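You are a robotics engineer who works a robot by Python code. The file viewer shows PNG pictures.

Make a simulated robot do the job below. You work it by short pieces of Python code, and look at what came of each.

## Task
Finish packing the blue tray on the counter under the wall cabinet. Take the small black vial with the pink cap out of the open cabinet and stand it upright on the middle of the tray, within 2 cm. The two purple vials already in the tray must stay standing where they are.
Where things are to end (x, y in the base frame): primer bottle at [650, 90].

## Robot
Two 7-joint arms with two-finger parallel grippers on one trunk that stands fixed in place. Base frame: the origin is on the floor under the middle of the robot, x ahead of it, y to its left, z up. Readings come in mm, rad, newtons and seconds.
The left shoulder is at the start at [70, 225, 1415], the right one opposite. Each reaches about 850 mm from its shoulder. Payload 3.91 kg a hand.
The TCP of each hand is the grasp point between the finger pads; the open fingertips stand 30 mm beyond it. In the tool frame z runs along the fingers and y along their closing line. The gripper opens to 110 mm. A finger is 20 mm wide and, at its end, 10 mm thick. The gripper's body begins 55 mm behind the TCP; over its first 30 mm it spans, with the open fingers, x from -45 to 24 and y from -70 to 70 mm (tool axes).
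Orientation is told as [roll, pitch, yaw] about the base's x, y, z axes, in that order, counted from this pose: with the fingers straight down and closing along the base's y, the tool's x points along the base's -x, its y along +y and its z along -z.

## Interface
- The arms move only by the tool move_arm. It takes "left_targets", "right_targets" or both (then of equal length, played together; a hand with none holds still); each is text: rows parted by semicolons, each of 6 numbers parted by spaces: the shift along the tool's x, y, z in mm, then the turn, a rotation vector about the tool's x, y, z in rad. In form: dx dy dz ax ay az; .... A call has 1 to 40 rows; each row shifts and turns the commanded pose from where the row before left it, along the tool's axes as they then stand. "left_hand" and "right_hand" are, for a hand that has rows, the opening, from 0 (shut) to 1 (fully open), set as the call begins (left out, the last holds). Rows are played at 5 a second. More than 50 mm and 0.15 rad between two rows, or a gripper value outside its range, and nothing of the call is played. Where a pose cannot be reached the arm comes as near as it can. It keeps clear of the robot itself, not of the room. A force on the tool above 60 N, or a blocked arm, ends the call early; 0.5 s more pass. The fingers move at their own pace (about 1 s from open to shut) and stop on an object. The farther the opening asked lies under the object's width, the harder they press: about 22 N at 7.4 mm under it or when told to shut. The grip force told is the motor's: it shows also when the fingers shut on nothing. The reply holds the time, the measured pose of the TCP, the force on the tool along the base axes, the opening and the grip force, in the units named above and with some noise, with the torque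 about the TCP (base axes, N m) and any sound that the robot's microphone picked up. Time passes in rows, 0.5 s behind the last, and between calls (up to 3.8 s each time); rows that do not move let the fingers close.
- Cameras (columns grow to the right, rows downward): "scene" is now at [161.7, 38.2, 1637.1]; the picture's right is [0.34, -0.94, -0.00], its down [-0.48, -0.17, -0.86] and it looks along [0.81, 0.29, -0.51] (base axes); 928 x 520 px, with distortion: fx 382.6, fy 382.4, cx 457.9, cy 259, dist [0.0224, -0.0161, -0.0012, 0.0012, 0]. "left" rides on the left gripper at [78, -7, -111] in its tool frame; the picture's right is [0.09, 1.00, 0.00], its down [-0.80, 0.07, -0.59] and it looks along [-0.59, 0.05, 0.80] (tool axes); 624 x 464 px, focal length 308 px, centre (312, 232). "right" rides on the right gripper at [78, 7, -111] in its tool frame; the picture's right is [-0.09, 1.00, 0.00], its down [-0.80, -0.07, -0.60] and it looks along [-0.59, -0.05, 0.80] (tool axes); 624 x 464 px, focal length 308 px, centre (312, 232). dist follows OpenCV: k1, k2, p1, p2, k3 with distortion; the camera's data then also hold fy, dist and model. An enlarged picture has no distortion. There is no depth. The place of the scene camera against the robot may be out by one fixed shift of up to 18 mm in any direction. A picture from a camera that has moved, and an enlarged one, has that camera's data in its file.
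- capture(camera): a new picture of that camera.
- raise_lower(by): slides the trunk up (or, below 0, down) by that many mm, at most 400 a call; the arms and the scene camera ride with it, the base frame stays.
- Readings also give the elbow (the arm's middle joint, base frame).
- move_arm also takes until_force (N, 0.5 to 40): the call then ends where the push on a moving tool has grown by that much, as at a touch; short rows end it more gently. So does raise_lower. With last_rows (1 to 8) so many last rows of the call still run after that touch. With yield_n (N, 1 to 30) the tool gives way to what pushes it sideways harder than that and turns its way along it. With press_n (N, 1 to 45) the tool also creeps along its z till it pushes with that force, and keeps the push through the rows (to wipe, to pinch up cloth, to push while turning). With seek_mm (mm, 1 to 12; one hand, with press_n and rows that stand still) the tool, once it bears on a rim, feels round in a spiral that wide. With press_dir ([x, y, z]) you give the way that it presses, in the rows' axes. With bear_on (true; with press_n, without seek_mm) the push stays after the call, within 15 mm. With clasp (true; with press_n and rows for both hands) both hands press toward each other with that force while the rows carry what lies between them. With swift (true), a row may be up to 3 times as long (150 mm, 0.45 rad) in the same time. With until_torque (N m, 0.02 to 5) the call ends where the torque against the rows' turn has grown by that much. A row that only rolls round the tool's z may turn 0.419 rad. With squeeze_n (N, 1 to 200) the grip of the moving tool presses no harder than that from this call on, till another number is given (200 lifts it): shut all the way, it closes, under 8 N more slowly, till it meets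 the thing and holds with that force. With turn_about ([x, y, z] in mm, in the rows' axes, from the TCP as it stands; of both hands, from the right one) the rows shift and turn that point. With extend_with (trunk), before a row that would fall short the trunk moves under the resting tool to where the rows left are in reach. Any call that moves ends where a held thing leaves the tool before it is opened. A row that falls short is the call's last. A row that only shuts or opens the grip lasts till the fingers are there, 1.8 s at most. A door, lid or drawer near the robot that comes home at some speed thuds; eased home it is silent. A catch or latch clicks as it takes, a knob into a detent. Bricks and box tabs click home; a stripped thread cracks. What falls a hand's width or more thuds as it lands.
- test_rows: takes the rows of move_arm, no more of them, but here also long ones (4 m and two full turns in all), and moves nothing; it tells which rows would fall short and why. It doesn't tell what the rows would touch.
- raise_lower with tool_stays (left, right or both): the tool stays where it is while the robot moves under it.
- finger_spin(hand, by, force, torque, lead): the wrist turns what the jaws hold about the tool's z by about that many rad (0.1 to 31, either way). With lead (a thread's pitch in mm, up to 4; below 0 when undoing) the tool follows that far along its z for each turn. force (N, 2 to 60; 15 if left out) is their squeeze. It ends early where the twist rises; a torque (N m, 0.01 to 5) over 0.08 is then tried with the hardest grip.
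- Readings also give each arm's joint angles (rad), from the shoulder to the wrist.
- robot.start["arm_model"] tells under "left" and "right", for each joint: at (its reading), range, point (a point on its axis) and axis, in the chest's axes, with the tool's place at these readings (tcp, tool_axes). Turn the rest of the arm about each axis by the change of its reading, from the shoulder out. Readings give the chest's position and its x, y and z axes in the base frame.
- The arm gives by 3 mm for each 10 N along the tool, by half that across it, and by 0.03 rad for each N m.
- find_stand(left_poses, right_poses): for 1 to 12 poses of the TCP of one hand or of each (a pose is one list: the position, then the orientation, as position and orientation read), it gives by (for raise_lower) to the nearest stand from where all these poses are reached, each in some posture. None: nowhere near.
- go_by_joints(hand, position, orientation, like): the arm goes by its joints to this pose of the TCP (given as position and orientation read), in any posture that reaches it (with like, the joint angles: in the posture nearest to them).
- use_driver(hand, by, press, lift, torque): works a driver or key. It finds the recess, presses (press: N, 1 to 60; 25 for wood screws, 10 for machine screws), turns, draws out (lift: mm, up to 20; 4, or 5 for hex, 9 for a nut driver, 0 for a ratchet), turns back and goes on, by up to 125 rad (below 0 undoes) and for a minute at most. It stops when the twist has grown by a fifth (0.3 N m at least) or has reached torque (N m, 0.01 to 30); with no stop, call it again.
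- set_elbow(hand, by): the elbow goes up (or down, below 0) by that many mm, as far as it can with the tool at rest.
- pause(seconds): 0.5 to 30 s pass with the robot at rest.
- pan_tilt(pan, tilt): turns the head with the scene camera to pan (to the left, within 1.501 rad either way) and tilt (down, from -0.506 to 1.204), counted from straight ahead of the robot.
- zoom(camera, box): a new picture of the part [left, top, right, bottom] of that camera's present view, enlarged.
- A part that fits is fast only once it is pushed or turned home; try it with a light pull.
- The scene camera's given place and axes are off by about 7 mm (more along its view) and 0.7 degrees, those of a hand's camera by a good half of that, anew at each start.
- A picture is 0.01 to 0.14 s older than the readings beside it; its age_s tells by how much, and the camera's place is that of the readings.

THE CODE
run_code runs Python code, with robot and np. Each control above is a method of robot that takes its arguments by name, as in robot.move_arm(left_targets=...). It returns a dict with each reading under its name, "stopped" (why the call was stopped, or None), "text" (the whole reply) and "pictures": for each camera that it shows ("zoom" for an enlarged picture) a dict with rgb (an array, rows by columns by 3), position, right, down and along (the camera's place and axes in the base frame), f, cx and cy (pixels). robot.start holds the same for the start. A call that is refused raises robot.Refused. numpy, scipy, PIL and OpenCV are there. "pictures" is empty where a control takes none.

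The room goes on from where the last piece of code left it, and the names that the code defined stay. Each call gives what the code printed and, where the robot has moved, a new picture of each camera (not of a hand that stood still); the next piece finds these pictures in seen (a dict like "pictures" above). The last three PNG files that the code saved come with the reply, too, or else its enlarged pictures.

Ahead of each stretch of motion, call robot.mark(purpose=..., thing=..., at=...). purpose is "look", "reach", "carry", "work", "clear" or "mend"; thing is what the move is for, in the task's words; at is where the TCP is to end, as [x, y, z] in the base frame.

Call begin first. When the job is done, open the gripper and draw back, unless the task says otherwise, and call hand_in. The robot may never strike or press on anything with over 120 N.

Request:
begin()

```text
The code runs in /workdir/runs/start0.
clock: 0.0
left_position: [428.5, 224.7, 1409.8]
left_orientation: [0.0, 0.002, 0.0]
left_ft_force: [0.1, 0.1, 0.0]
left_moment: [0.01, 0.01, -0.01]
left_gripper_width: 109.9
left_gripper_force: 0.1
left_joint angles: [-0.328, 2.553, 0.768, 1.836, -1.44, 0.916, 2.457]
left_elbow: [169.0, 379.9, 1655.3]
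right_position: [427.9, -224.3, 1412.3]
right_orientation: [0.001, 0.003, 0.001]
right_ft_force: [0.1, 0.1, -0.1]
right_moment: [0.02, 0.02, 0.02]
right_gripper_width: 110.0
right_gripper_force: 0.1
right_joint angles: [-0.33, 2.553, 0.773, 1.831, -1.449, 0.916, 2.45]
right_elbow: [168.0, -380.0, 1656.4]
trunk travel left (down, up): [-910.0, 30.0]
chest position: [4.5, -0.6, 1414.4]
chest axes: [[1.0, 0.0, -0.0033], [0.0, 1.0, 0.0], [0.0033, 0.0, 1.0]]
head pan, tilt: [0.346, 0.531]
at 0 s; pictures: scene, right, left
```

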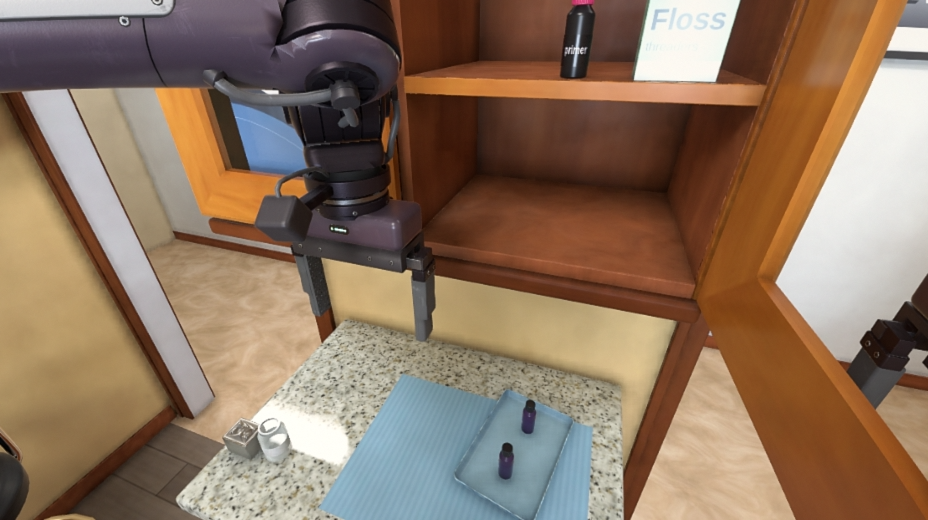

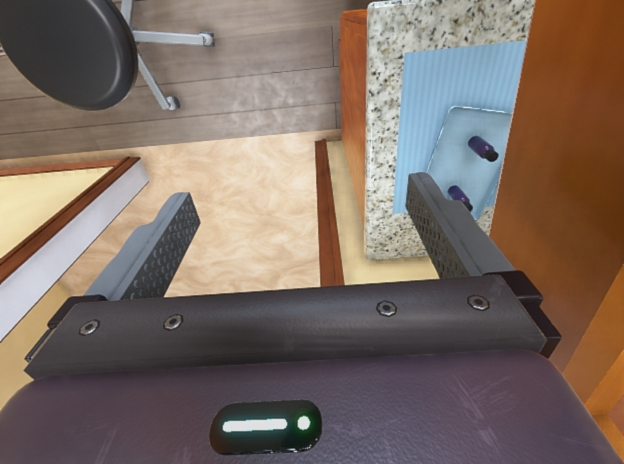

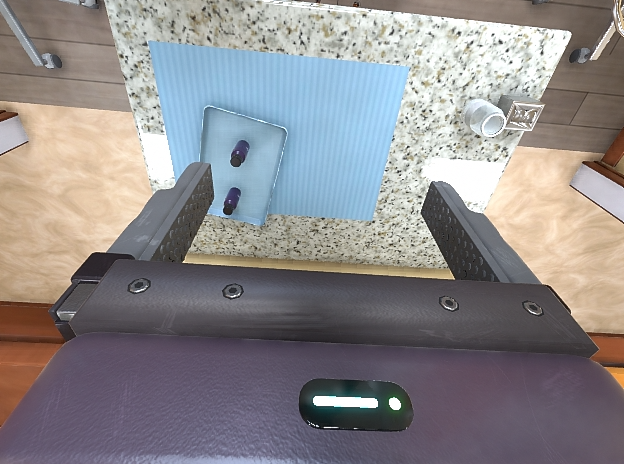

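```python
import pprint
s=robot.start
for k,v in s.items():
    if k not in('pictures','text'): print(k, v)
for c,p in s['pictures'].items():
    print(c,{k:v for k,v in p.items() if k!='rgb'})
z=robot.zoom(camera='scene',box=[500,0,760,146])
print({k:v for k,v in z['pictures']['zoom'].items() if k!='rgb'})
z2=robot.zoom(camera='scene',box=[400,370,660,520])
```

```text
stopped None
clock 0.0
left_position [428.5, 224.7, 1409.8]
left_orientation [0.0, 0.002, 0.0]
left_ft_force [0.1, 0.1, 0.0]
left_moment [0.01, 0.01, -0.01]
left_gripper_width 109.9
left_gripper_force 0.1
left_joint angles [-0.328, 2.553, 0.768, 1.836, -1.44, 0.916, 2.457]
left_elbow [169.0, 379.9, 1655.3]
right_position [427.9, -224.3, 1412.3]
right_orientation [0.001, 0.003, 0.001]
right_ft_force [0.1, 0.1, -0.1]
right_moment [0.02, 0.02, 0.02]
right_gripper_width 110.0
right_gripper_force 0.1
right_joint angles [-0.33, 2.553, 0.773, 1.831, -1.449, 0.916, 2.45]
right_elbow [168.0, -380.0, 1656.4]
trunk travel left (down, up) [-910.0, 30.0]
chest position [4.5, -0.6, 1414.4]
chest axes [[1.0, 0.0, -0.0033], [0.0, 1.0, 0.0], [0.0033, 0.0, 1.0]]
head pan, tilt [0.346, 0.531]
arm_model {'left': {'at': [-0.32847, 2.55307, 0.76742, 1.83574, -1.43972, 0.91665, 2.45742], 'range': [[-1.15192, 2.96706], [-0.40143, 2.56563], [-2.56563, 2.56563], [0.03491, 2.51327], [-1.46608, 1.46608], [-2.00713, 2.00713], [-3.00197, 3.00197]], 'point': [[65.3, 155.0, 0.4], [65.3, 225.0, 0.4], [89.2, 274.9, 71.4], [161.1, 380.0, 239.6], [372.1, 187.4, 233.9], [418.4, 225.0, 188.5], [418.7, 225.0, 133.5]], 'axis': [[0.0, -1.0, 0.0], [0.9476, 0.0, -0.3194], [-0.2657, -0.5551, -0.7882], [0.5302, 0.5987, -0.6004], [-0.4672, -0.3846, -0.7961], [-0.6321, 0.7749, -0.0034], [-0.0054, 0.0, 1.0]], 'slides': [False, False, False, False, False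, False, False], 'tcp': [419.5, 225.0, -1.5], 'tool_axes': [[-1.0, -0.0001, -0.0054], [-0.0001, 1.0, 0.0], [0.0054, 0.0, -1.0]]}, 'right': {'at': [-0.33039, 2.55307, 0.77283, 1.83033, -1.44897, 0.91717, 2.45114], 'range': [[-1.15192, 2.96706], [-0.40143, 2.56563], [-2.56563, 2.56563], [0.03491, 2.51327], [-1.46608, 1.46608], [-2.00713, 2.00713], [-3.00197, 3.00197]], 'point': [[65.3, -155.0, 0.4], [65.3, -225.0, 0.4], [89.3, -275.0, 71.3], [161.5, -380.0, 239.4], [372.3, -187.2, 235.5], [418.4, -225.1, 190.2], [418.7, -225.1, 135.2]], 'axis': [[0.0, -1.0, 0.0], [-0.947, 0.0, 0.3212], [0.2672, -0.5552, 0.7877], [-0.5334, 0.5955, 0.6007], [0.4642, -0.3876, 0.7965], [0.6371, 0.7708, 0.0038], [0.0057, 0.0002, -1.0]], 'slides': [False, False, False, False, False, False, False], 'tcp': [419.5, -225.1, 0.2], 'tool_axes': [[-1.0, 0.0002, -0.0057], [0.0002, 1.0, 0.0002], [0.0057, 0.0002, -1.0]]}}
scene {'position': array([ 161.7,   38.2, 1637.1]), 'right': array([ 0.3382, -0.9411, -0.0011]), 'down': array([-0.4792, -0.1712, -0.8609]), 'along': array([ 0.8099,  0.2917, -0.5088]), 'f': 382.6, 'cx': 457.9, 'cy': 259.0, 'fy': 382.4, 'dist': array([ 0.0224, -0.0161, -0.0012,  0.0012,  0.    ]), 'model': 'radial', 'age_s': 0.043}
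right {'position': array([ 350.9, -217. , 1523.4]), 'right': array([ 0.0884,  0.9961, -0.0016]), 'down': array([ 0.8019, -0.0702,  0.5933]), 'along': array([ 0.5909, -0.0537, -0.805 ]), 'f': 308.5, 'cx': 312.0, 'cy': 232.0, 'age_s': 0.042}
left {'position': array([ 351.8,  218. , 1521. ]), 'right': array([-8.710e-02,  9.962e-01, -7.000e-04]), 'down': array([0.8019, 0.0705, 0.5932]), 'along': array([ 0.591 ,  0.0511, -0.805 ]), 'f': 308.5, 'cx': 312.0, 'cy': 232.0, 'age_s': 0.041}
{'position': array([ 161.7,   38.2, 1637.1]), 'right': array([ 0.3382, -0.9411, -0.0011]), 'down': array([-0.4792, -0.1712, -0.8609]), 'along': array([ 0.8099,  0.2917, -0.5088]), 'f': 1366.5, 'cx': -143.9, 'cy': 916.7, 'age_s': 0.043}
at 0 s; pictures: 002_zoom.png, 003_zoom.png
```

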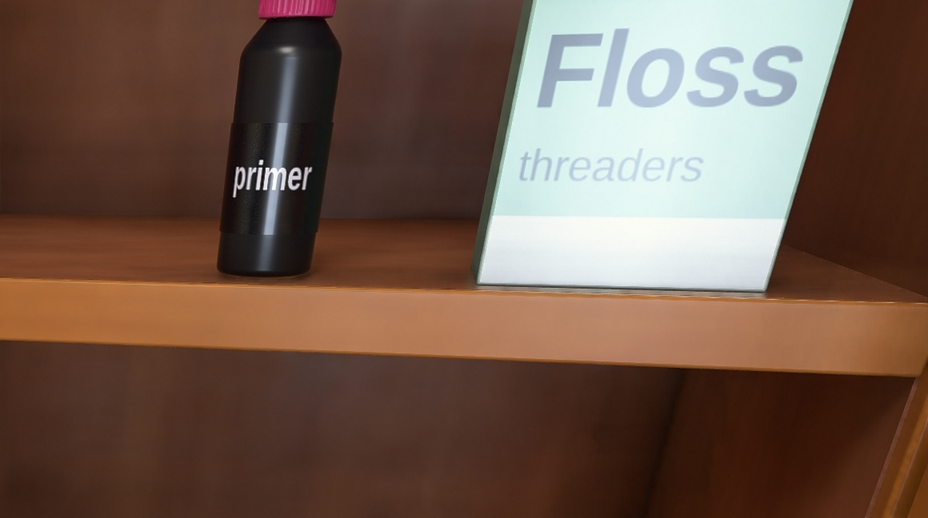

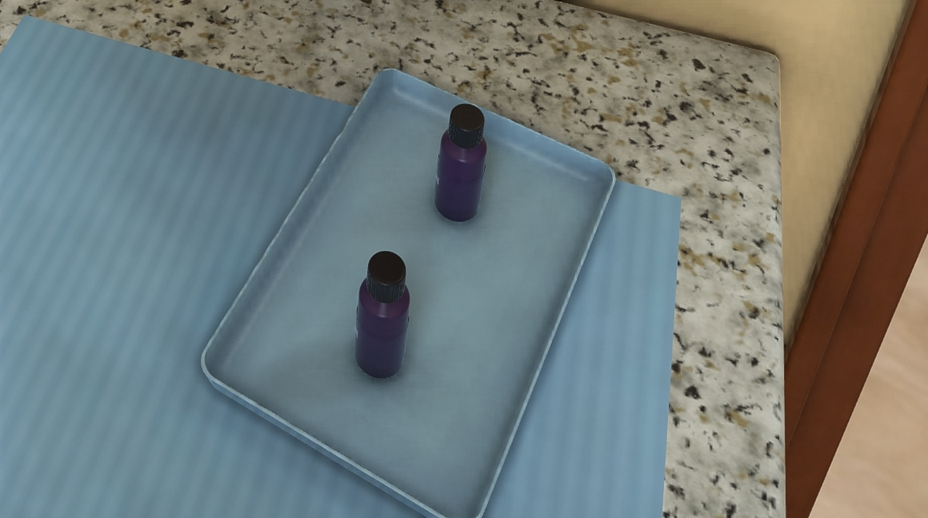

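```python
import cv2
from PIL import Image
def ray(p,u,v):
    if 'dist' in p and p.get('dist') is not None:
        K=np.array([[p['f'],0,p['cx']],[0,p.get('fy',p['f']),p['cy']],[0,0,1]])
        x,y=cv2.undistortPoints(np.array([[[u,v]]],float),K,np.array(p['dist'],float))[0,0]
    else:
        x=(u-p['cx'])/p['f'];y=(v-p['cy'])/p['f']
    d=np.array(p['right'])*x+np.array(p['down'])*y+np.array(p['along'])
    return np.array(p['position'],float),d/np.linalg.norm(d)
def tri(*rs):
    A=np.zeros((3,3));b=np.zeros(3)
    for o,d in rs:
        M=np.eye(3)-np.outer(d,d);A+=M;b+=M@o
    P=np.linalg.solve(A,b)
    return P.round(1),[round(float(np.linalg.norm(np.cross(P-o,d))),1) for o,d in rs]
def onz(r,z):
    o,d=r;return (o+d*(z-o[2])/d[2]).round(1)
def onx(r,x):
    o,d=r;return (o+d*(x-o[0])/d[0]).round(1)
def proj(p,P):
    q=np.array(P,float)-p['position'];x=q@p['right']/(q@p['along']);y=q@p['down']/(q@p['along'])
    if p.get('dist') is not None:
        k1,k2,p1,p2,k3=p['dist'];r2=x*x+y*y;f=1+k1*r2+k2*r2*r2+k3*r2**3
        x,y=x*f+2*p1*x*y+p2*(r2+2*x*x),y*f+p1*(r2+2*y*y)+2*p2*x*y
    return np.array([p['cx']+p['f']*x,p['cy']+p.get('fy',p['f'])*y]).round(1)
S0=robot.start['pictures']['scene'];L0=robot.start['pictures']['left'];R0=robot.start['pictures']['right']
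Zs0=z['pictures']['zoom'];Zs1=z2['pictures']['zoom']
Zl=robot.zoom(camera='left',box=[160,95,340,229])['pictures']['zoom']
Zr=robot.zoom(camera='right',box=[380,90,560,224])['pictures']['zoom']
print(Zl['rgb'].shape,Zr['rgb'].shape)
```

```text
(464, 624, 3) (464, 624, 3)
at 0 s; pictures: 004_zoom.png, 005_zoom.png
```

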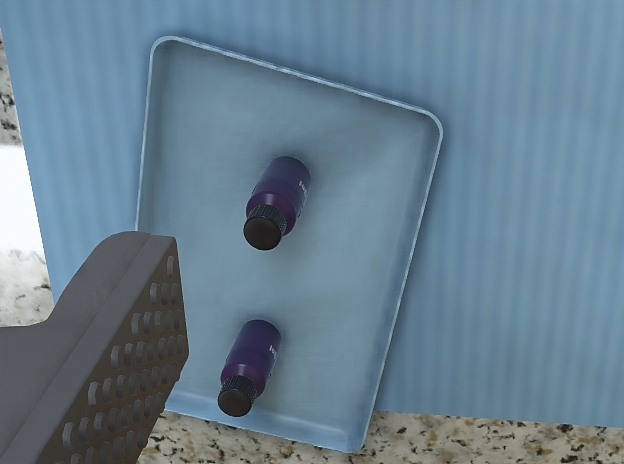

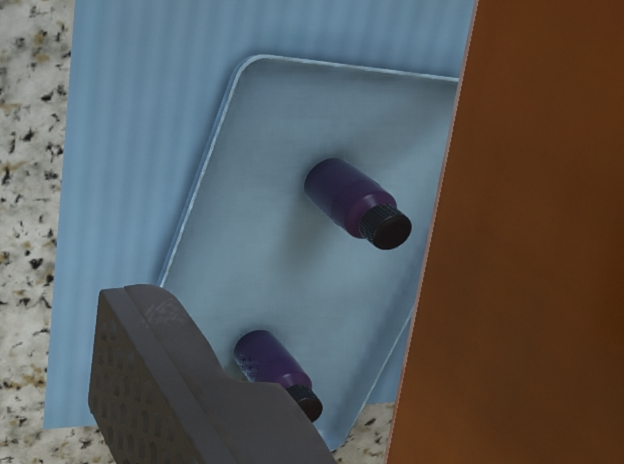

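```python
print('near cap',tri(ray(Zs1,386,267),ray(Zl,262,233),ray(Zr,392,231)), tri(ray(Zl,262,233),ray(Zr,392,231)))
print('far cap',tri(ray(Zs1,467,116),ray(Zl,234,402),ray(Zr,307,408)))
print('near-right corner',tri(ray(Zl,158,40),ray(Zr,246,59)))
print('near-left corner',tri(ray(Zl,438,117),ray(Zs1,204,367)))
print('far-left corner',tri(ray(Zl,359,450),ray(Zs1,387,70)))
print('mat far right',tri(ray(Zr,45,429),ray(Zs1,681,198)))
print('mat far left',tri(ray(L0,373,220),ray(Zs1,23,16)))
print('mat near left',tri(ray(L0,409,67),ray(S0,320,509)))
print('mat near right',tri(ray(L0,148,41),ray(R0,404,53)))
for zz in (850,860,870,880,900):
    print(zz,onz(ray(Zs1,380,358),zz),onz(ray(Zl,289,175),zz),onz(ray(Zr,327,181),zz),'|',onz(ray(Zs1,457,206),zz),onz(ray(Zl,261,336),zz),onz(ray(Zr,255,349),zz))
```

```text
near cap (array([603.2,  97.6, 977.2]), [3.9, 2.7, 4.2]) (array([603.4,  95.7, 979.9]), [2.8, 2.8])
far cap (array([712.3,  74.7, 979.4]), [3.6, 2.3, 3.6])
near-right corner (array([526.8,  30.4, 911.4]), [3.0, 3.0])
near-left corner (array([549.9, 185.2, 916.8]), [0.7, 0.7])
far-left corner (array([786.6, 139.1, 911.6]), [1.5, 1.5])
mat far right (array([779. , -57.2, 881.9]), [4.2, 4.2])
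mat far left (array([766. , 406.7, 886.4]), [1.6, 1.6])
mat near left (array([428.4, 404.8, 880.3]), [0.5, 0.5])
mat near right (array([430.6, -61.6, 894.1]), [3.4, 3.4])
850 [625.9 101.8 850. ] [618.3  86.5 850. ] [629.1 120.8 850. ] | [743.1  77.9 850. ] [739.   61.4 850. ] [749.9  97.  850. ]
860 [620. 101. 860.] [614.3  88.5 860. ] [625.  115.8 860. ] | [735.7  77.4 860. ] [733.2  63.7 860. ] [744.   92.3 860. ]
870 [614.1 100.2 870. ] [610.3  90.4 870. ] [620.8 110.8 870. ] | [728.3  76.9 870. ] [727.5  66.  870. ] [738.   87.7 870. ]
880 [608.2  99.4 880. ] [606.4  92.4 880. ] [616.7 105.8 880. ] | [720.9  76.4 880. ] [721.7  68.4 880. ] [732.1  83.  880. ]
900 [596.4  97.8 900. ] [598.4  96.3 900. ] [608.4  95.7 900. ] | [706.1  75.4 900. ] [710.2  73.  900. ] [720.3  73.7 900. ]
at 0 s; pictures: none, as the robot has not moved
```

```python
robot.mark(purpose='look',thing='primer bottle in the cabinet',at=[428.5,224.7,1409.8])
r=robot.pan_tilt(pan=0.0,tilt=0.17)
print(r['text'])
print(r['pictures'].keys())
```

```text
clock: 1.2
left_position: [428.5, 224.8, 1409.7]
left_orientation: [0.0, 0.002, 0.0]
left_ft_force: [-0.1, 0.2, 0.2]
left_moment: [-0.04, 0.01, -0.01]
left_gripper_width: 109.9
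left_gripper_force: 0.0
left_joint angles: [-0.328, 2.553, 0.766, 1.834, -1.44, 0.918, 2.457]
left_elbow: [169.0, 379.9, 1655.3]
right_position: [427.9, -224.3, 1412.3]
right_orientation: [0.001, 0.003, 0.001]
right_ft_force: [-0.6, -1.0, 0.6]
right_moment: [0.0, 0.02, -0.03]
right_gripper_width: 110.0
right_gripper_force: 0.0
right_joint angles: [-0.33, 2.553, 0.771, 1.829, -1.449, 0.918, 2.45]
right_elbow: [168.0, -380.0, 1656.4]
trunk travel left (down, up): [-910.0, 30.0]
chest position: [4.6, -0.5, 1414.4]
chest axes: [[1.0, 0.0, -0.0034], [0.0, 1.0, -0.0001], [0.0034, 0.0001, 1.0]]
head pan, tilt: [-0.002, 0.168]
dict_keys([])
at 1 s; pictures: scene
```

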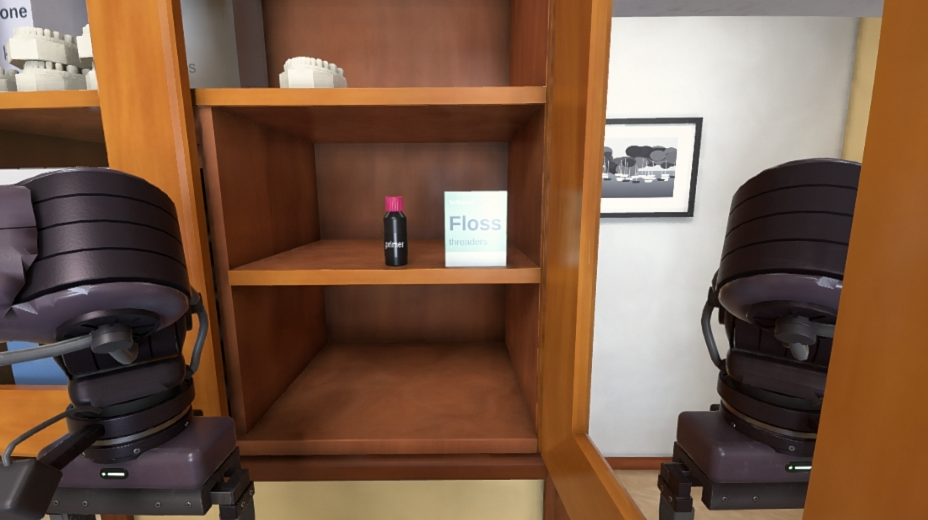

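```python
S1=seen['scene'];print({k:v for k,v in S1.items() if k!='rgb'})
Z2=robot.zoom(camera='scene',box=[310,180,510,292])['pictures']['zoom']
Z3=robot.zoom(camera='scene',box=[150,260,614,520])['pictures']['zoom']
Z4=robot.zoom(camera='scene',box=[100,40,564,300])['pictures']['zoom']
```

```text
{'position': array([ 1.7440e+02, -1.0000e-01,  1.6795e+03]), 'right': array([-1.e-03, -1.e+00,  1.e-04]), 'down': array([-1.708e-01,  1.000e-04, -9.853e-01]), 'along': array([ 0.9853, -0.001 , -0.1708]), 'f': 382.6, 'cx': 457.9, 'cy': 259.0, 'fy': 382.4, 'dist': array([ 0.0224, -0.0161, -0.0012,  0.0012,  0.    ]), 'model': 'radial', 'age_s': 0.05}
at 1 s; pictures: 008_zoom.png, 009_zoom.png, 010_zoom.png
```

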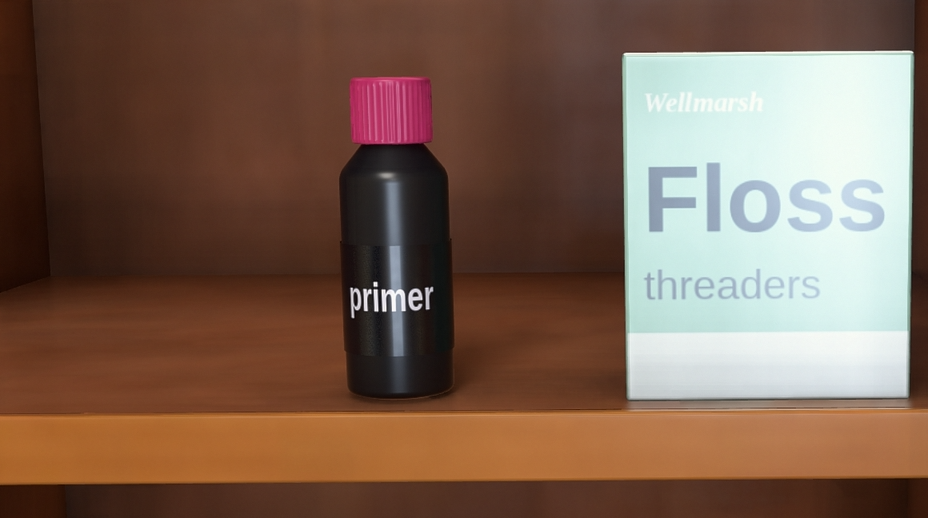

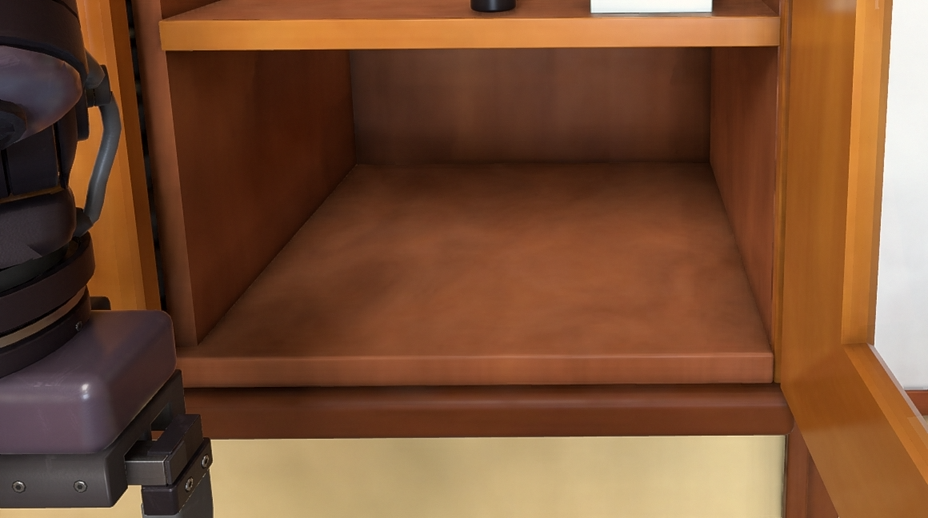

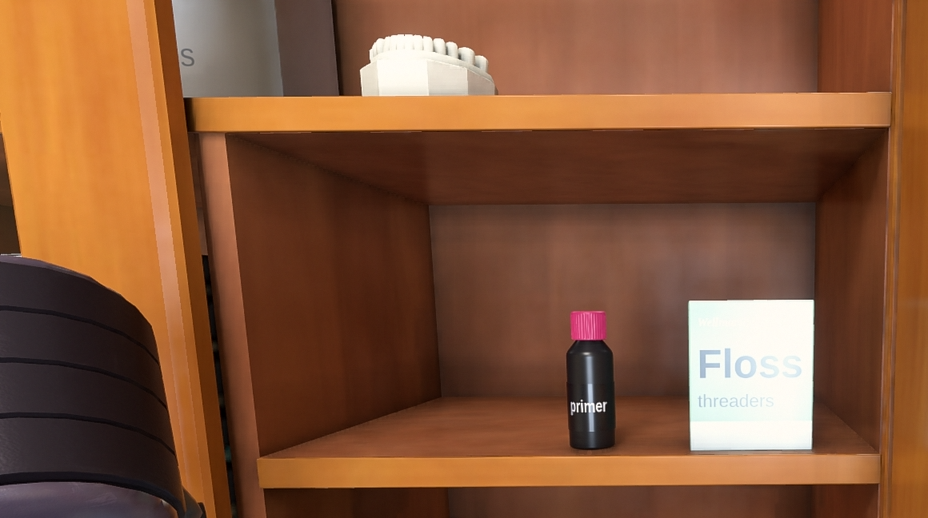

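```python
print('cap bottom front',tri(ray(Zs0,297,17),ray(Z2,392,143)))
print('bottom front',tri(ray(Zs0,263,276),ray(Z2,400,399)))
print('floss BL',tri(ray(Zs0,478,286),ray(Z2,628,400)))
print('floss BR',tri(ray(Zs0,768,291),ray(Z2,910,398)))
print('shelf left top',tri(ray(S0,405,77),ray(Z4,258,459)))
print('shelf right top',tri(ray(S0,765,85),ray(Z4,879,454)))
print('bottom right top',tri(ray(S0,696,285),ray(Z3,773,352)))
print('bottom back right',tri(ray(S0,667,193),ray(Z3,710,164)))
print('bottom back left',tri(ray(S0,476,173),ray(Z3,356,165)))
for x in (580,600,620):
    print(x,'shelfL',onx(ray(Z4,258,459),x),'shelfR',onx(ray(Z4,879,454),x),'shelf underside',onx(ray(Z4,879,484),x),'upper shelf under',onx(ray(Z4,889,127),x),'bottom top',onx(ray(Z3,773,352),x),onx(ray(Z3,773,383),x),onx(ray(Z3,773,435),x))
```

```text
cap bottom front (array([ 635.8,   76.1, 1658.5]), [1.1, 1.1])
bottom front (array([ 627.4,   74.8, 1593. ]), [1.4, 1.4])
floss BL (array([ 625.6,   15. , 1592.7]), [0.9, 0.9])
floss BR (array([ 622.1,  -57.4, 1594.1]), [1.2, 1.2])
shelf left top (array([ 607.6,  264. , 1591.1]), [0.5, 0.5])
shelf right top (array([ 613.3,  -95. , 1593.4]), [1.4, 1.4])
bottom right top (array([ 606.8,  -98.3, 1380.1]), [0.9, 0.9])
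bottom back right (array([ 887.6,  -91.7, 1391. ]), [2.5, 2.5])
bottom back left (array([ 890.4,  259. , 1389. ]), [2.9, 2.9])
580 shelfL [ 580.   246.8 1596.4] shelfR [ 580.   -88.9 1599.1] shelf underside [ 580.   -89.5 1582.5] upper shelf under [ 580.   -87.8 1766.7] bottom top [ 580.   -92.9 1398. ] [ 580.   -93.6 1377.7] [ 580.   -94.9 1343. ]
600 shelfL [ 600.   258.9 1592.3] shelfR [ 600.   -93.2 1595.2] shelf underside [ 600.   -93.9 1577.7] upper shelf under [ 600.   -92.1 1771. ] bottom top [ 600.   -97.5 1384.1] [ 600.   -98.2 1362.8] [ 600.   -99.5 1326.4]
620 shelfL [ 620.   271.1 1588.2] shelfR [ 620.   -97.6 1591.2] shelf underside [ 620.   -98.3 1573. ] upper shelf under [ 620.   -96.4 1775.4] bottom top [ 620.  -102.1 1370.2] [ 620.  -102.9 1348. ] [ 620.  -104.2 1309.8]
at 1 s; pictures: none, as the robot has not moved
```

```python
from scipy.spatial.transform import Rotation as Rot, Slerp
from scipy.interpolate import CubicSpline, PchipInterpolator
B=np.diag([-1.,1,-1])
def Rm(o): return Rot.from_euler('xyz',o).as_matrix()@B
def rows_from(p0,o0,poses):
    p=np.array(p0,float);R=Rm(o0);out=[]
    for q,o in poses:
        R2=Rm(o);d=R.T@(np.array(q)-p);a=Rot.from_matrix(R.T@R2).as_rotvec()
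        out.append(np.r_[d,a]);p=np.array(q,float);R=R2
    return np.array(out)
def txt(rows): return '; '.join(' '.join(f'{v:.2f}' if i<3 else f'{v:.4f}' for i,v in enumerate(r)) for r in rows)
def path(wps,n,ease=True):
    W=np.array([np.r_[p,o] for p,o in wps],float)
    seg=np.maximum(np.linalg.norm(np.diff(W[:,:3],axis=0),axis=1),330*np.linalg.norm(np.diff(W[:,3:],axis=0),axis=1))
    s=np.r_[0,np.cumsum(seg)];s/=s[-1]
    f=PchipInterpolator(s,W,axis=0)
    t=np.arange(1,n+1)/n
    if ease: t=0.3*t+0.7*(1-np.cos(np.pi*t))/2
    return [(w[:3],w[3:]) for w in f(t)]
for nm,(u,v) in dict(captopL=(350,80),captopR=(431,80),capbotL=(352,141),capbotR=(433,141),shL=(340,176),shR=(449,176),botL=(347,388),botR=(454,388)).items():
    print(nm,onx(ray(Z2,u,v),642))
th=np.radians(34);pit=-(np.pi/2-th)
p0=r['left_position'];o0=r['left_orientation']
og=[0,pit,-0.17]
seq=path([(p0,o0),([535,105,1680],og)],11)+[([580,88,1680],og),([630,79,1680],og)]+path([([630,79,1680],og),([540,95,1688],og),([520,100,1600],og),([520,105,1280],og),([635,93,1100],og),([638,92,985],og)],26)
rw=rows_from(p0,o0,seq);print(len(rw),np.linalg.norm(rw[:,:3],axis=1).max(),np.linalg.norm(rw[:,3:],axis=1).max())
t=robot.test_rows(left_targets=txt(rw));print(t['text'])
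print(robot.find_stand(left_poses=[[630,79,1680]+og,[638,92,985]+og])['text'])
print('rail right end',tri(ray(S0,697,318),ray(Z3,790,430)))
print('door inner corner',tri(ray(S0,776,281),ray(Z3,872,343)))
```

```text
captopL [ 642.    86.8 1673.8]
captopR [ 642.    65.7 1673.8]
capbotL [ 642.    86.8 1658.1]
capbotR [ 642.    65.5 1658.1]
shL [ 642.    90.2 1648.9]
shR [ 642.    61.6 1648.9]
botL [ 642.    90.2 1592.3]
botR [ 642.    61.5 1592.3]
39 50.80354318352215 0.12613306769960034
left hand would fall short: row 5, 6, 7, 8, 9, 10, 11, 12, 13, 14, 15, 16, 17, 18, 19, 31, 32, 33, 34, 35, 36, 37, 38, 39 (row 5: joint 2, 5 at its end (1 is at the shoulder); short by 12.0 mm and 0.017 rad; another posture of the arm reaches the last pose; with extend_with the robot looks for a place from which the rows are in reach)
by: None
rail right end (array([ 558. ,  -97.1, 1366.5]), [2.4, 2.4])
door inner corner (array([ 505.7, -122.4, 1455. ]), [0.9, 0.9])
at 1 s; pictures: scene
```

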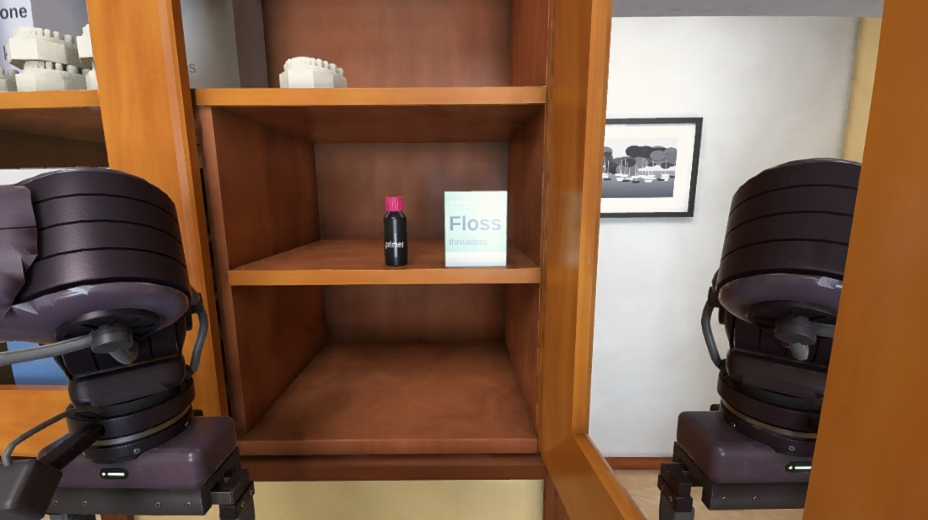

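```python
from scipy.optimize import least_squares
AM=robot.start['arm_model']['left']
q0=np.array(AM['at']);rg=np.array(AM['range']);PT=np.array(AM['point']);AX=np.array(AM['axis']);AX/=np.linalg.norm(AX,axis=1)[:,None]
Cp=np.array(robot.start['chest position']);CA=np.array(robot.start['chest axes']).T
def fk(q,dz=0,full=False):
    R=np.eye(3);t=np.zeros(3);pts=[]
    for i in range(7):
        pts.append(R@PT[i]+t)
        Ri=Rot.from_rotvec(AX[i]*(q[i]-q0[i])).as_matrix()
        t=R@(PT[i]-Ri@PT[i])+t;R=R@Ri
    p=CA@(R@np.array(AM['tcp'])+t)+Cp+[0,0,dz];Rt=CA@R@np.array(AM['tool_axes']).T
    if full: return p,Rt,[CA@x+Cp+[0,0,dz] for x in pts]
    return p,Rt
print(fk(q0,full=True))
def ik(p,o,qi,dz=0,w=0.0):
    Rt=Rm(o)
    def f(q):
        a,b=fk(q,dz);return np.r_[a-p,300*Rot.from_matrix(Rt.T@b).as_rotvec(),w*(q-qi)]
    s=least_squares(f,np.clip(qi,rg[:,0]+1e-3,rg[:,1]-1e-3),bounds=(rg[:,0],rg[:,1]),max_nfev=60)
    return s.x,np.linalg.norm(s.fun[:6])
for td in (0,10,20,27,34):
    row=[]
    for yw in (0.3,0,-0.3,-0.6):
        og=[0,-(np.pi/2-np.radians(td))+1e-4,yw]
        a=robot.find_stand(left_poses=[[630,79,1675]+og])['text'];b=robot.find_stand(left_poses=[[638,92,980]+og])['text']
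        row.append((yw,a,b))
    print(td,row)
```

```text
(array([ 423.99505,  224.4    , 1411.51565]), array([[-1.00001782e+00, -1.00000000e-04,  2.10000000e-03],
       [-1.00000000e-04,  1.00000000e+00,  0.00000000e+00],
       [-2.10000000e-03,  3.30000000e-07, -1.00001782e+00]]), [array([  69.80132,  154.4    , 1414.58451]), array([  69.80132,  224.4    , 1414.58451]), array([  93.93562,  274.3    , 1485.50564]), array([ 166.39068,  379.4    , 1653.46837]), array([ 377.37187,  186.8    , 1647.07207]), array([ 423.52205,  224.4    , 1601.51928]), array([ 423.64055,  224.4    , 1546.51829])])
0 [(0.3, 'by: 0.0', 'by: -200.0'), (0, 'by: 0.0', 'by: -100.0'), (-0.3, 'by: 0.0', 'by: -100.0'), (-0.6, 'by: 0.0', 'by: -100.0')]
10 [(0.3, 'by: 0.0', 'by: -100.0'), (0, 'by: 0.0', 'by: -100.0'), (-0.3, 'by: 0.0', 'by: -100.0'), (-0.6, 'by: 0.0', 'by: -100.0')]
20 [(0.3, 'by: 0.0', 'by: -100.0'), (0, 'by: 0.0', 'by: -100.0'), (-0.3, 'by: 0.0', 'by: -100.0'), (-0.6, 'by: 0.0', 'by: -100.0')]
27 [(0.3, 'by: 0.0', 'by: -100.0'), (0, 'by: 0.0', 'by: -100.0'), (-0.3, 'by: 0.0', 'by: -100.0'), (-0.6, 'by: 0.0', 'by: -100.0')]
34 [(0.3, 'by: 0.0', 'by: -100.0'), (0, 'by: 0.0', 'by: -100.0'), (-0.3, 'by: 0.0', 'by: -100.0'), (-0.6, 'by: 0.0', 'by: -100.0')]
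at 1 s; pictures: scene
```

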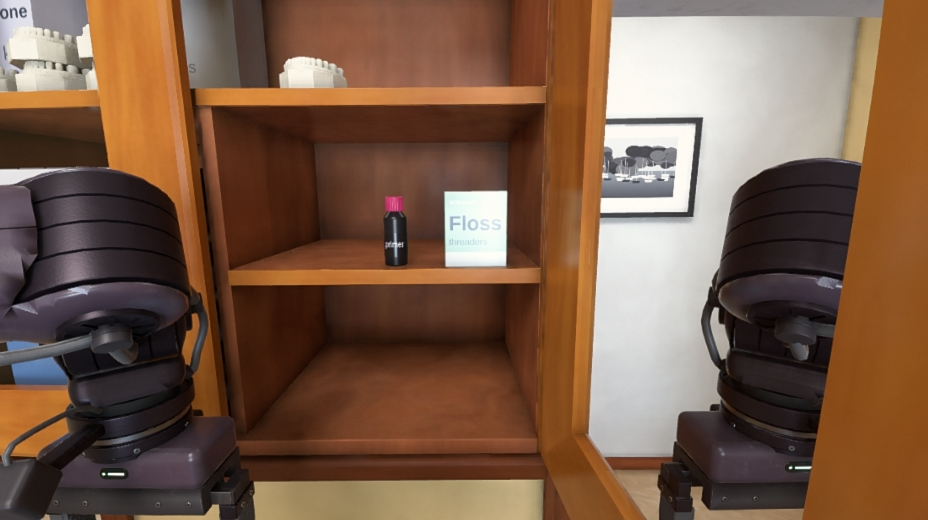

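```python
np.set_printoptions(precision=2,suppress=True,linewidth=200)
rng=np.random.default_rng(0)
def sols(p,o,dz=0,n=40):
    out=[]
    for i in range(n):
        qi=rng.uniform(rg[:,0],rg[:,1]);q,e=ik(np.array(p,float)-[4.5,0,-1.5],o,qi,dz)
        if e<0.5: out.append(q)
    return sorted(out,key=lambda q:(np.sign(q[5]),q[0]))
def marg(q): return np.minimum(q-rg[:,0],rg[:,1]-q).min()
og=[0,pit,-0.17]
for nm,p,dz in (('grasp',[630,79,1680],0),('place',[638,92,985],-300)):
    print(nm)
    for q in sols(p,og,dz):
        print(q,round(marg(q),2),fk(q,dz,True)[2][3].round())
```

```text
grasp
[ 1.62 -0.23 -0.05  1.25 -0.05 -1.89  0.12] 0.12 [ 361.  155. 1448.]
[ 1.79 -0.35  0.43  1.01 -1.19 -2.01  1.  ] 0.0 [ 344.  129. 1493.]
[ 2.42  0.23 -1.49  0.87 -1.45 -0.01  2.11] 0.01 [ 264.  272. 1639.]
[ 2.43  0.23 -1.5   0.88 -1.45 -0.    2.11] 0.02 [ 263.  272. 1640.]
[ 2.43  0.23 -1.51  0.88 -1.45  0.    2.12] 0.02 [ 263.  272. 1640.]
[ 2.55  0.23 -1.79  0.96 -1.3   0.24  2.23] 0.16 [ 238.  273. 1659.]
[ 2.59  0.22 -1.86  0.98 -1.26  0.29  2.27] 0.2 [ 231.  272. 1664.]
[ 2.71  0.19 -2.12  1.06 -1.06  0.48  2.43] 0.26 [ 204.  265. 1681.]
place
[-1.09  2.53  1.09  1.84 -0.76 -0.51  2.53] 0.04 [ 301.  382. 1225.]
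[-1.08  2.53  1.08  1.85 -0.75 -0.51  2.54] 0.03 [ 301.  381. 1226.]
[-1.07  2.54  1.07  1.85 -0.75 -0.51  2.54] 0.03 [ 300.  380. 1229.]
[-1.07  2.54  1.07  1.85 -0.75 -0.5   2.54] 0.03 [ 300.  380. 1229.]
[-1.03  2.56  1.02  1.85 -0.72 -0.49  2.57] 0.01 [ 299.  375. 1239.]
[ 0.47 -0.04 -0.32  1.88  0.23 -1.37 -0.06] 0.36 [223. 207. 856.]
[ 0.47 -0.03 -0.31  1.88  0.2  -1.37 -0.03] 0.37 [223. 209. 856.]
[ 0.49 -0.16 -0.34  1.85  0.74 -1.34 -0.6 ] 0.24 [226. 169. 864.]
[ 0.5  -0.19 -0.33  1.84  0.8  -1.33 -0.67] 0.21 [226. 162. 866.]
[ 0.5   0.05 -0.26  1.88 -0.31 -1.37  0.46] 0.45 [231. 233. 861.]
[ 0.51  0.06 -0.25  1.88 -0.39 -1.37  0.54] 0.46 [234. 237. 863.]
[ 0.53  0.08 -0.25  1.87 -0.49 -1.36  0.64] 0.48 [237. 242. 865.]
[ 0.57  0.12 -0.25  1.85 -0.71 -1.34  0.88] 0.52 [248. 256. 874.]
[ 0.84  0.41 -0.52  1.79 -1.15 -1.13  1.63] 0.32 [290. 334. 942.]
[ 0.87  0.43 -0.55  1.79 -1.15 -1.11  1.67] 0.31 [292. 340. 948.]
[ 1.01  0.54 -0.74  1.79 -1.15 -1.    1.85] 0.32 [301. 368. 987.]
[ 1.05  0.57 -0.79  1.79 -1.14 -0.98  1.88] 0.33 [303. 373. 996.]
[ 1.07  0.58 -0.82  1.79 -1.13 -0.96  1.9 ] 0.33 [ 303.  377. 1002.]
[ 1.16  0.63 -0.94  1.79 -1.11 -0.9   1.98] 0.36 [ 306.  387. 1025.]
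[ 1.17  0.63 -0.95  1.79 -1.11 -0.9   1.98] 0.36 [ 306.  388. 1026.]
[ 1.24  0.65 -1.04  1.8  -1.09 -0.86  2.03] 0.38 [ 308.  394. 1043.]
[ 1.38  0.69 -1.22  1.81 -1.04 -0.79  2.13] 0.42 [ 310.  402. 1075.]
[ 1.4   0.7  -1.24  1.81 -1.04 -0.78  2.14] 0.43 [ 310.  402. 1079.]
[ 1.59  0.71 -1.48  1.82 -0.97 -0.7   2.25] 0.5 [ 310.  405. 1121.]
[ 1.71  0.71 -1.63  1.82 -0.92 -0.65  2.32] 0.54 [ 309.  404. 1148.]
[ 1.81  0.69 -1.75  1.83 -0.88 -0.61  2.38] 0.59 [ 307.  401. 1169.]
at 1 s; pictures: none, as the robot has not moved
```

```python
def best(p,o,qi,dz=0):
    Rt=Rm(o);p=np.array(p,float)-[4.5,0,-1.5]
    def f(q):
        a,b=fk(q,dz);m=np.minimum(q-rg[:,0],rg[:,1]-q)
        return np.r_[a-p,300*Rot.from_matrix(Rt.T@b).as_rotvec(),1.0*np.exp(-m/0.2)]
    s=least_squares(f,np.clip(qi,rg[:,0]+1e-3,rg[:,1]-1e-3),bounds=(rg[:,0],rg[:,1]),max_nfev=150)
    return s.x,np.linalg.norm(s.fun[:6])
for td in (20,27,34):
    for yw in (-0.2,-0.4,-0.6,-0.8):
        o=[0,-(np.pi/2-np.radians(td)),yw];zt=Rm(o)[:,2]
        G=np.array([642,76,1670.])
        q,e=best(G-15*zt,o,np.array([-0.6,2.5,1.2,1.1,-1.2,0.3,2.3]),30)
        q2,e2=best(G-15*zt-[80,-20,-6],o,q,30)
        print(td,yw,q,round(e,1),round(marg(q),2),'| pre',round(e2,1),round(marg(q2),2))
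for pp in ([535,100,1680],[500,110,1680],[480,120,1670]):
    qp,e=best(pp,og,np.array([2.6,0.22,-1.9,1,-1.2,0.3,2.3]));print(pp,qp,e,marg(qp))
    for s_ in np.linspace(0,1,11):
        a,b,pts=fk(q0+(qp-q0)*s_,0,True);print('  ',a.round(),b[:,2],'elbow',pts[3].round(),'wrist',pts[5].round())
```

```text
20 -0.2 [-0.78  2.57  1.59  1.51 -1.14 -0.22  2.34] 15.0 0.0 | pre 0.0 0.07
20 -0.4 [-0.75  2.53  1.51  1.47 -0.99 -0.01  2.21] 0.0 0.04 | pre 0.0 0.19
20 -0.6 [-0.75  2.47  1.45  1.44 -0.83  0.2   2.08] 0.0 0.1 | pre 0.0 0.27
20 -0.8 [-0.76  2.45  1.39  1.37 -0.7   0.44  1.98] 0.0 0.12 | pre 0.0 0.31
27 -0.2 [-0.75  2.57  1.57  1.47 -1.19 -0.09  2.32] 32.3 0.0 | pre 0.0 0.0
27 -0.4 [-0.75  2.57  1.54  1.38 -1.1   0.08  2.17] 11.5 0.0 | pre 0.0 0.11
27 -0.6 [-0.72  2.56  1.45  1.3  -0.97  0.31  2.03] 0.0 0.0 | pre 0.0 0.18
27 -0.8 [-0.72  2.55  1.38  1.23 -0.85  0.54  1.91] 0.0 0.02 | pre 0.0 0.22
34 -0.2 [-0.73  2.57  1.55  1.43 -1.24  0.01  2.31] 51.0 0.0 | pre 16.0 0.0
34 -0.4 [-0.72  2.57  1.52  1.36 -1.15  0.17  2.15] 33.1 0.0 | pre 0.0 0.02
34 -0.6 [-0.72  2.57  1.47  1.28 -1.06  0.36  1.99] 22.7 0.0 | pre 0.0 0.08
34 -0.8 [-0.7   2.57  1.38  1.21 -0.95  0.58  1.87] 20.4 0.0 | pre 0.0 0.11
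[535, 100, 1680] [ 2.81  0.44 -1.88  1.41 -1.29  0.35  2.47] 0.00439611076053268 0.1582569859458265
   [ 424.  224. 1412.] [ 0.  0. -1.] elbow [ 166.  379. 1653.] wrist [ 424.  224. 1602.]
   [ 427.  323. 1465.] [ 0.23 -0.13 -0.96] elbow [  90.  433. 1630.] wrist [ 383.  347. 1649.]
   [ 417.  399. 1482.] [ 0.42 -0.26 -0.87] elbow [  40.  476. 1576.] wrist [ 337.  449. 1647.]
   [ 420.  438. 1470.] [ 0.54 -0.4  -0.74] elbow [  28.  507. 1509.] wrist [ 318.  515. 1610.]
   [ 449.  433. 1453.] [ 0.58 -0.54 -0.61] elbow [  53.  522. 1451.] wrist [ 338.  535. 1569.]
   [ 492.  386. 1455.] [ 0.56 -0.65 -0.51] elbow [ 106.  523. 1420.] wrist [ 386.  510. 1553.]
   [ 530.  311. 1480.] [ 0.5  -0.72 -0.49] elbow [ 169.  508. 1426.] wrist [ 436.  448. 1573.]
   [ 550.  227. 1521.] [ 0.46 -0.71 -0.54] elbow [ 219.  480. 1470.] wrist [ 463.  362. 1623.]
   [ 552.  154. 1566.] [ 0.5  -0.61 -0.62] elbow [ 239.  440. 1538.] wrist [ 458.  270. 1684.]
   [ 545.  110. 1615.] [ 0.63 -0.41 -0.66] elbow [ 222.  390. 1614.] wrist [ 425.  188. 1740.]
   [ 531.  100. 1681.] [ 0.82 -0.14 -0.56] elbow [ 167.  335. 1677.] wrist [ 375.  127. 1788.]
[500, 110, 1680] [ 2.86  0.51 -1.84  1.52 -1.35  0.36  2.5 ] 0.007674230233270586 0.10739682902410541
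   [ 424.  224. 1412.] [ 0.  0. -1.] elbow [ 166.  379. 1653.] wrist [ 424.  224. 1602.]
   [ 424.  321. 1466.] [ 0.23 -0.11 -0.97] elbow [  89.  431. 1632.] wrist [ 381.  342. 1649.]
   [ 411.  394. 1484.] [ 0.41 -0.24 -0.88] elbow [  37.  474. 1580.] wrist [ 333.  440. 1651.]
   [ 412.  431. 1475.] [ 0.53 -0.38 -0.76] elbow [  22.  504. 1514.] wrist [ 310.  504. 1619.]
   [ 436.  427. 1463.] [ 0.58 -0.52 -0.63] elbow [  45.  521. 1456.] wrist [ 325.  525. 1582.]
   [ 474.  383. 1467.] [ 0.56 -0.63 -0.53] elbow [  96.  524. 1424.] wrist [ 367.  503. 1568.]
   [ 507.  313. 1494.] [ 0.51 -0.7  -0.5 ] elbow [ 155.  512. 1430.] wrist [ 411.  446. 1590.]
   [ 523.  233. 1535.] [ 0.47 -0.69 -0.54] elbow [ 204.  487. 1471.] wrist [ 433.  365. 1638.]
   [ 522.  164. 1578.] [ 0.51 -0.6  -0.62] elbow [ 224.  451. 1538.] wrist [ 425.  277. 1696.]
   [ 512.  120. 1623.] [ 0.64 -0.41 -0.65] elbow [ 205.  406. 1612.] wrist [ 390.  197. 1747.]
   [ 496.  110. 1681.] [ 0.82 -0.14 -0.56] elbow [ 150.  355. 1673.] wrist [ 340.  137. 1788.]
[480, 120, 1670] [ 2.88  0.58 -1.81  1.62 -1.38  0.35  2.53] 0.009932503966487852 0.08655378063878816
   [ 424.  224. 1412.] [ 0.  0. -1.] elbow [ 166.  379. 1653.] wrist [ 424.  224. 1602.]
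   [ 422.  319. 1465.] [ 0.22 -0.1  -0.97] elbow [  89.  430. 1633.] wrist [ 380.  338. 1649.]
   [ 407.  390. 1484.] [ 0.4  -0.22 -0.89] elbow [  36.  471. 1583.] wrist [ 331.  433. 1653.]
   [ 405.  426. 1477.] [ 0.53 -0.36 -0.77] elbow [  18.  502. 1518.] wrist [ 305.  494. 1624.]
   [ 426.  422. 1466.] [ 0.58 -0.49 -0.65] elbow [  38.  520. 1461.] wrist [ 316.  516. 1590.]
   [ 460.  381. 1471.] [ 0.57 -0.61 -0.56] elbow [  85.  524. 1428.] wrist [ 352.  497. 1577.]
   [ 490.  315. 1497.] [ 0.52 -0.67 -0.52] elbow [ 143.  516. 1431.] wrist [ 391.  443. 1596.]
   [ 505.  239. 1536.] [ 0.49 -0.67 -0.56] elbow [ 191.  494. 1469.] wrist [ 411.  367. 1642.]
   [ 502.  173. 1578.] [ 0.53 -0.58 -0.62] elbow [ 211.  462. 1533.] wrist [ 401.  283. 1696.]
   [ 492.  130. 1620.] [ 0.65 -0.4  -0.65] elbow [ 195.  421. 1605.] wrist [ 368.  205. 1742.]
   [ 476.  120. 1671.] [ 0.82 -0.14 -0.56] elbow [ 142.  373. 1666.] wrist [ 320.  147. 1778.]
at 1 s; pictures: none, as the robot has not moved
```

```python
for zz in (1350,1360,1370):
    print(zz,'R door outer bottom edge',onz(ray(R0,535,2),zz),onz(ray(R0,491,250),zz),'inner bottom edge',onz(ray(S0,697,300),zz),onz(ray(S0,790,519),zz),'L door bottom',onz(ray(S0,203,213),zz),onz(ray(S0,255,222),zz))
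print('rail', [onz(ray(L0,0,305),zz) for zz in (1320,1330,1340)],[onz(ray(L0,620,336),zz) for zz in (1320,1330,1340)])
print('rail left end',[onx(ray(S0,211,228),x) for x in (580,590,600)], 'right', [onx(ray(S0,695,322),x) for x in (580,590,600)])
print('R wrist edge',onx(ray(S1,720,230),400),onx(ray(S1,702,330),440),onx(ray(S1,660,480),440))
for td in (22,):
  for yw in (-1.2,-1.5,-1.75):
    for dz in (-200,-280,-360):
        o=[0,-(np.pi/2-np.radians(td)),yw];zt=Rm(o)[:,2]
        q,e=best(np.array([650,90,975])-15*zt,o,np.array([-1.0,2.4,1.0,1.4,-0.7,0.5,2.0]),dz)
        print(td,yw,dz,q,round(e,1),round(marg(q),2),fk(q,dz,True)[2][3].round())
```

```text
1350 R door outer bottom edge [ 358.8 -117.2 1350. ] [ 505.8 -100.1 1350. ] inner bottom edge [ 623.9 -109.7 1350. ] [ 365.5 -128.9 1350. ] L door bottom [ 616.7  700.9 1350. ] [ 618.6  581.6 1350. ]
1360 R door outer bottom edge [ 358.4 -122.9 1360. ] [ 496.9 -106.8 1360. ] inner bottom edge [ 607.8 -104.5 1360. ] [ 358.4 -123.1 1360. ] L door bottom [ 600.8  677.8 1360. ] [ 602.6  562.7 1360. ]
1370 R door outer bottom edge [ 357.9 -128.7 1370. ] [ 487.9 -113.5 1370. ] inner bottom edge [ 591.7  -99.4 1370. ] [ 351.3 -117.3 1370. ] L door bottom [ 585.   654.7 1370. ] [ 586.7  543.8 1370. ]
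rail [array([ 614.8,  -66.5, 1320. ]), array([ 601.8,  -52.3, 1330. ]), array([ 588.7,  -38.2, 1340. ])] [array([ 608.8,  572.9, 1320. ]), array([ 596. ,  555.2, 1330. ]), array([ 583.2,  537.6, 1340. ])]
rail left end [array([ 580. ,  641.5, 1346. ]), array([ 590. ,  655.9, 1339.1]), array([ 600. ,  670.3, 1332.1])] right [array([ 580. , -102. , 1347.3]), array([ 590. , -105.4, 1340.4]), array([ 600. , -108.7, 1333.4])]
R wrist edge [ 400.  -153.8 1657.5] [ 440.  -176.6 1581.2] [ 440.  -157.2 1458.8]
22 -1.2 -200 [-1.15  2.57  0.38  1.49  0.63  0.39  1.85] 30.5 0.0 [ 311.  382. 1302.]
22 -1.2 -280 [-1.12  2.49  0.55  1.46  0.49  0.53  1.86] 0.0 0.03 [ 297.  398. 1226.]
22 -1.2 -360 [-0.99  2.41  0.68  1.51  0.27  0.61  1.86] 0.0 0.16 [ 272.  417. 1168.]
22 -1.5 -200 [-1.15  2.57  0.4   1.4   0.65  0.69  1.79] 64.0 0.0 [ 311.  381. 1302.]
22 -1.5 -280 [-1.15  2.57  0.5   1.28  0.69  0.82  1.93] 27.2 0.0 [ 312.  380. 1223.]
22 -1.5 -360 [-1.15  2.57  0.64  1.14  0.7   0.98  2.07] 0.5 0.0 [ 312.  378. 1145.]
22 -1.75 -200 [-1.15  2.57  0.46  1.35  0.6   0.91  1.69] 95.0 0.0 [ 311.  380. 1303.]
22 -1.75 -280 [-1.15  2.57  0.57  1.24  0.65  1.04  1.84] 63.4 0.0 [ 312.  379. 1224.]
22 -1.75 -360 [-1.15  2.56  0.73  1.13  0.61  1.19  1.94] 41.3 0.0 [ 312.  378. 1146.]
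at 1 s; pictures: none, as the robot has not moved
```

```python
HP=np.array([[x,y,zz] for x in(-45,24) for y in(-70,70) for zz in(-55,-85)]+[[x,y,30] for x in(-10,10) for y in(-65,65)]+[[x,y,zz] for x in(55,105) for y in(-32,18) for zz in(-85,-135)],float)
def evalp(qp):
    A=fk(q0)[0];Bp=fk(qp)[0];dev=0;mx=0;mny=999
    for s_ in np.linspace(0,1,31):
        a,b=fk(q0+(qp-q0)*s_);u=np.clip((a-A)@(Bp-A)/((Bp-A)@(Bp-A)),0,1)
        dev=max(dev,np.linalg.norm(a-A-u*(Bp-A)));P=a+HP@b.T;mx=max(mx,P[:,0].max()+4.5);mny=min(mny,P[:,1].min())
    return round(dev),round(mx),round(mny)
for pp,yw in (([480,120,1675],-0.17),([470,160,1675],-0.25),([460,200,1675],-0.25),([470,200,1650],-0.1),([460,230,1660],-0.3),([440,160,1675],-0.25)):
    o=[0,pit,yw]
    for qi in ([2.4,0.5,-1.3,1.5,-1.4,0,2.3],[2.95,0.5,-2.1,1.6,-1.1,0.6,2.6]):
        q,e=ik(np.array(pp)-[4.5,0,-1.5],o,np.array(qi));print(pp,yw,q,round(e,1),round(marg(q),2),evalp(q))
    q,e=best(pp,o,q);print('   best',q,round(e,1),round(marg(q),2),evalp(q))
```

```text
[480, 120, 1675] -0.17 [ 2.83  0.58 -1.73  1.59 -1.44  0.31  2.5 ] 0.0 0.03 (218, 550, 51)
[480, 120, 1675] -0.17 [ 2.95  0.56 -1.91  1.62 -1.31  0.41  2.55] 0.0 0.02 (212, 547, 45)
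   best [ 2.89  0.57 -1.82  1.6  -1.38  0.36  2.52] 0.0 0.08 (215, 549, 49)
[470, 160, 1675] -0.25 [ 2.83  0.73 -1.71  1.64 -1.44  0.35  2.37] 0.0 0.02 (222, 541, 89)
[470, 160, 1675] -0.25 [ 2.95  0.71 -1.88  1.66 -1.33  0.43  2.4 ] 0.0 0.02 (218, 541, 86)
   best [ 2.89  0.72 -1.79  1.65 -1.39  0.39  2.38] 0.0 0.07 (220, 541, 89)
[460, 200, 1675] -0.25 [ 2.89  0.82 -1.77  1.66 -1.46  0.39  2.29] 0.0 0.01 (223, 532, 129)
[460, 200, 1675] -0.25 [ 2.95  0.81 -1.86  1.67 -1.4   0.42  2.31] 0.0 0.01 (221, 533, 127)
   best [ 2.92  0.82 -1.8   1.67 -1.44  0.4   2.3 ] 0.0 0.03 (223, 532, 128)
[470, 200, 1650] -0.1 [ 2.91  0.79 -1.83  1.75 -1.46  0.3   2.46] 0.0 0.01 (219, 531, 128)
[470, 200, 1650] -0.1 [ 2.96  0.78 -1.91  1.76 -1.41  0.33  2.48] 0.0 0.0 (217, 531, 124)
   best [ 2.92  0.79 -1.86  1.75 -1.44  0.31  2.47] 0.0 0.02 (218, 531, 127)
[460, 230, 1660] -0.3 [ 2.87  0.94 -1.76  1.7  -1.45  0.39  2.19] 0.0 0.01 (222, 528, 154)
[460, 230, 1660] -0.3 [ 2.96  0.93 -1.88  1.72 -1.39  0.43  2.21] 0.0 0.01 (220, 530, 154)
   best [ 2.9   0.93 -1.8   1.71 -1.43  0.41  2.2 ] 0.0 0.03 (221, 529, 154)
[440, 160, 1675] -0.25 [ 2.91  0.76 -1.73  1.71 -1.46  0.4   2.41] 0.0 0.01 (217, 517, 89)
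[440, 160, 1675] -0.25 [ 2.95  0.75 -1.79  1.72 -1.42  0.43  2.42] 0.0 0.02 (215, 517, 88)
   best [ 2.93  0.75 -1.76  1.71 -1.44  0.42  2.42] 0.0 0.02 (216, 517, 89)
at 1 s; pictures: none, as the robot has not moved
```

```python
from scipy.optimize import minimize
def devs(qa,qp,n=13):
    A=fk(qa)[0];Bp=fk(qp)[0];dev=[];mx=[]
    for s_ in np.linspace(0.15,1,n):
        a,b=fk(qa+(qp-qa)*s_);u=np.clip((a-A)@(Bp-A)/((Bp-A)@(Bp-A)),0,1)
        dev.append(np.linalg.norm(a-A-u*(Bp-A)));mx.append((a+HP@b.T)[:,0].max()+4.5)
    return max(dev),max(mx)
Rg=Rm([0,pit,-0.17])
for lim in (192,185):
    def res(q):
        a,b=fk(q);d,mx=devs(q0,q)
        return np.r_[(a-[490,115,1675])*0.3,100*Rot.from_matrix(Rg.T@b).as_rotvec(),10*max(0,d-lim),10*max(0,mx-550)]
    s_=least_squares(res,np.array([2.85,0.57,-1.82,1.6,-1.3,0.36,2.52]),bounds=(rg[:,0]+0.08,rg[:,1]-0.08),max_nfev=60)
    q=s_.x;a,b=fk(q);print(lim,q,a.round(),Rot.from_matrix(b@B).as_euler('xyz'),evalp(q))
```

```text
192 [ 2.89  0.61 -1.82  1.89 -1.28  0.28  2.78] [ 457.   85. 1611.] [-0.01 -0.99 -0.17] (193, 520, 12)
185 [ 2.89  0.61 -1.79  1.98 -1.28  0.26  2.87] [ 442.   75. 1591.] [-0.01 -0.99 -0.17] (186, 505, 2)
at 1 s; pictures: none, as the robot has not moved
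```

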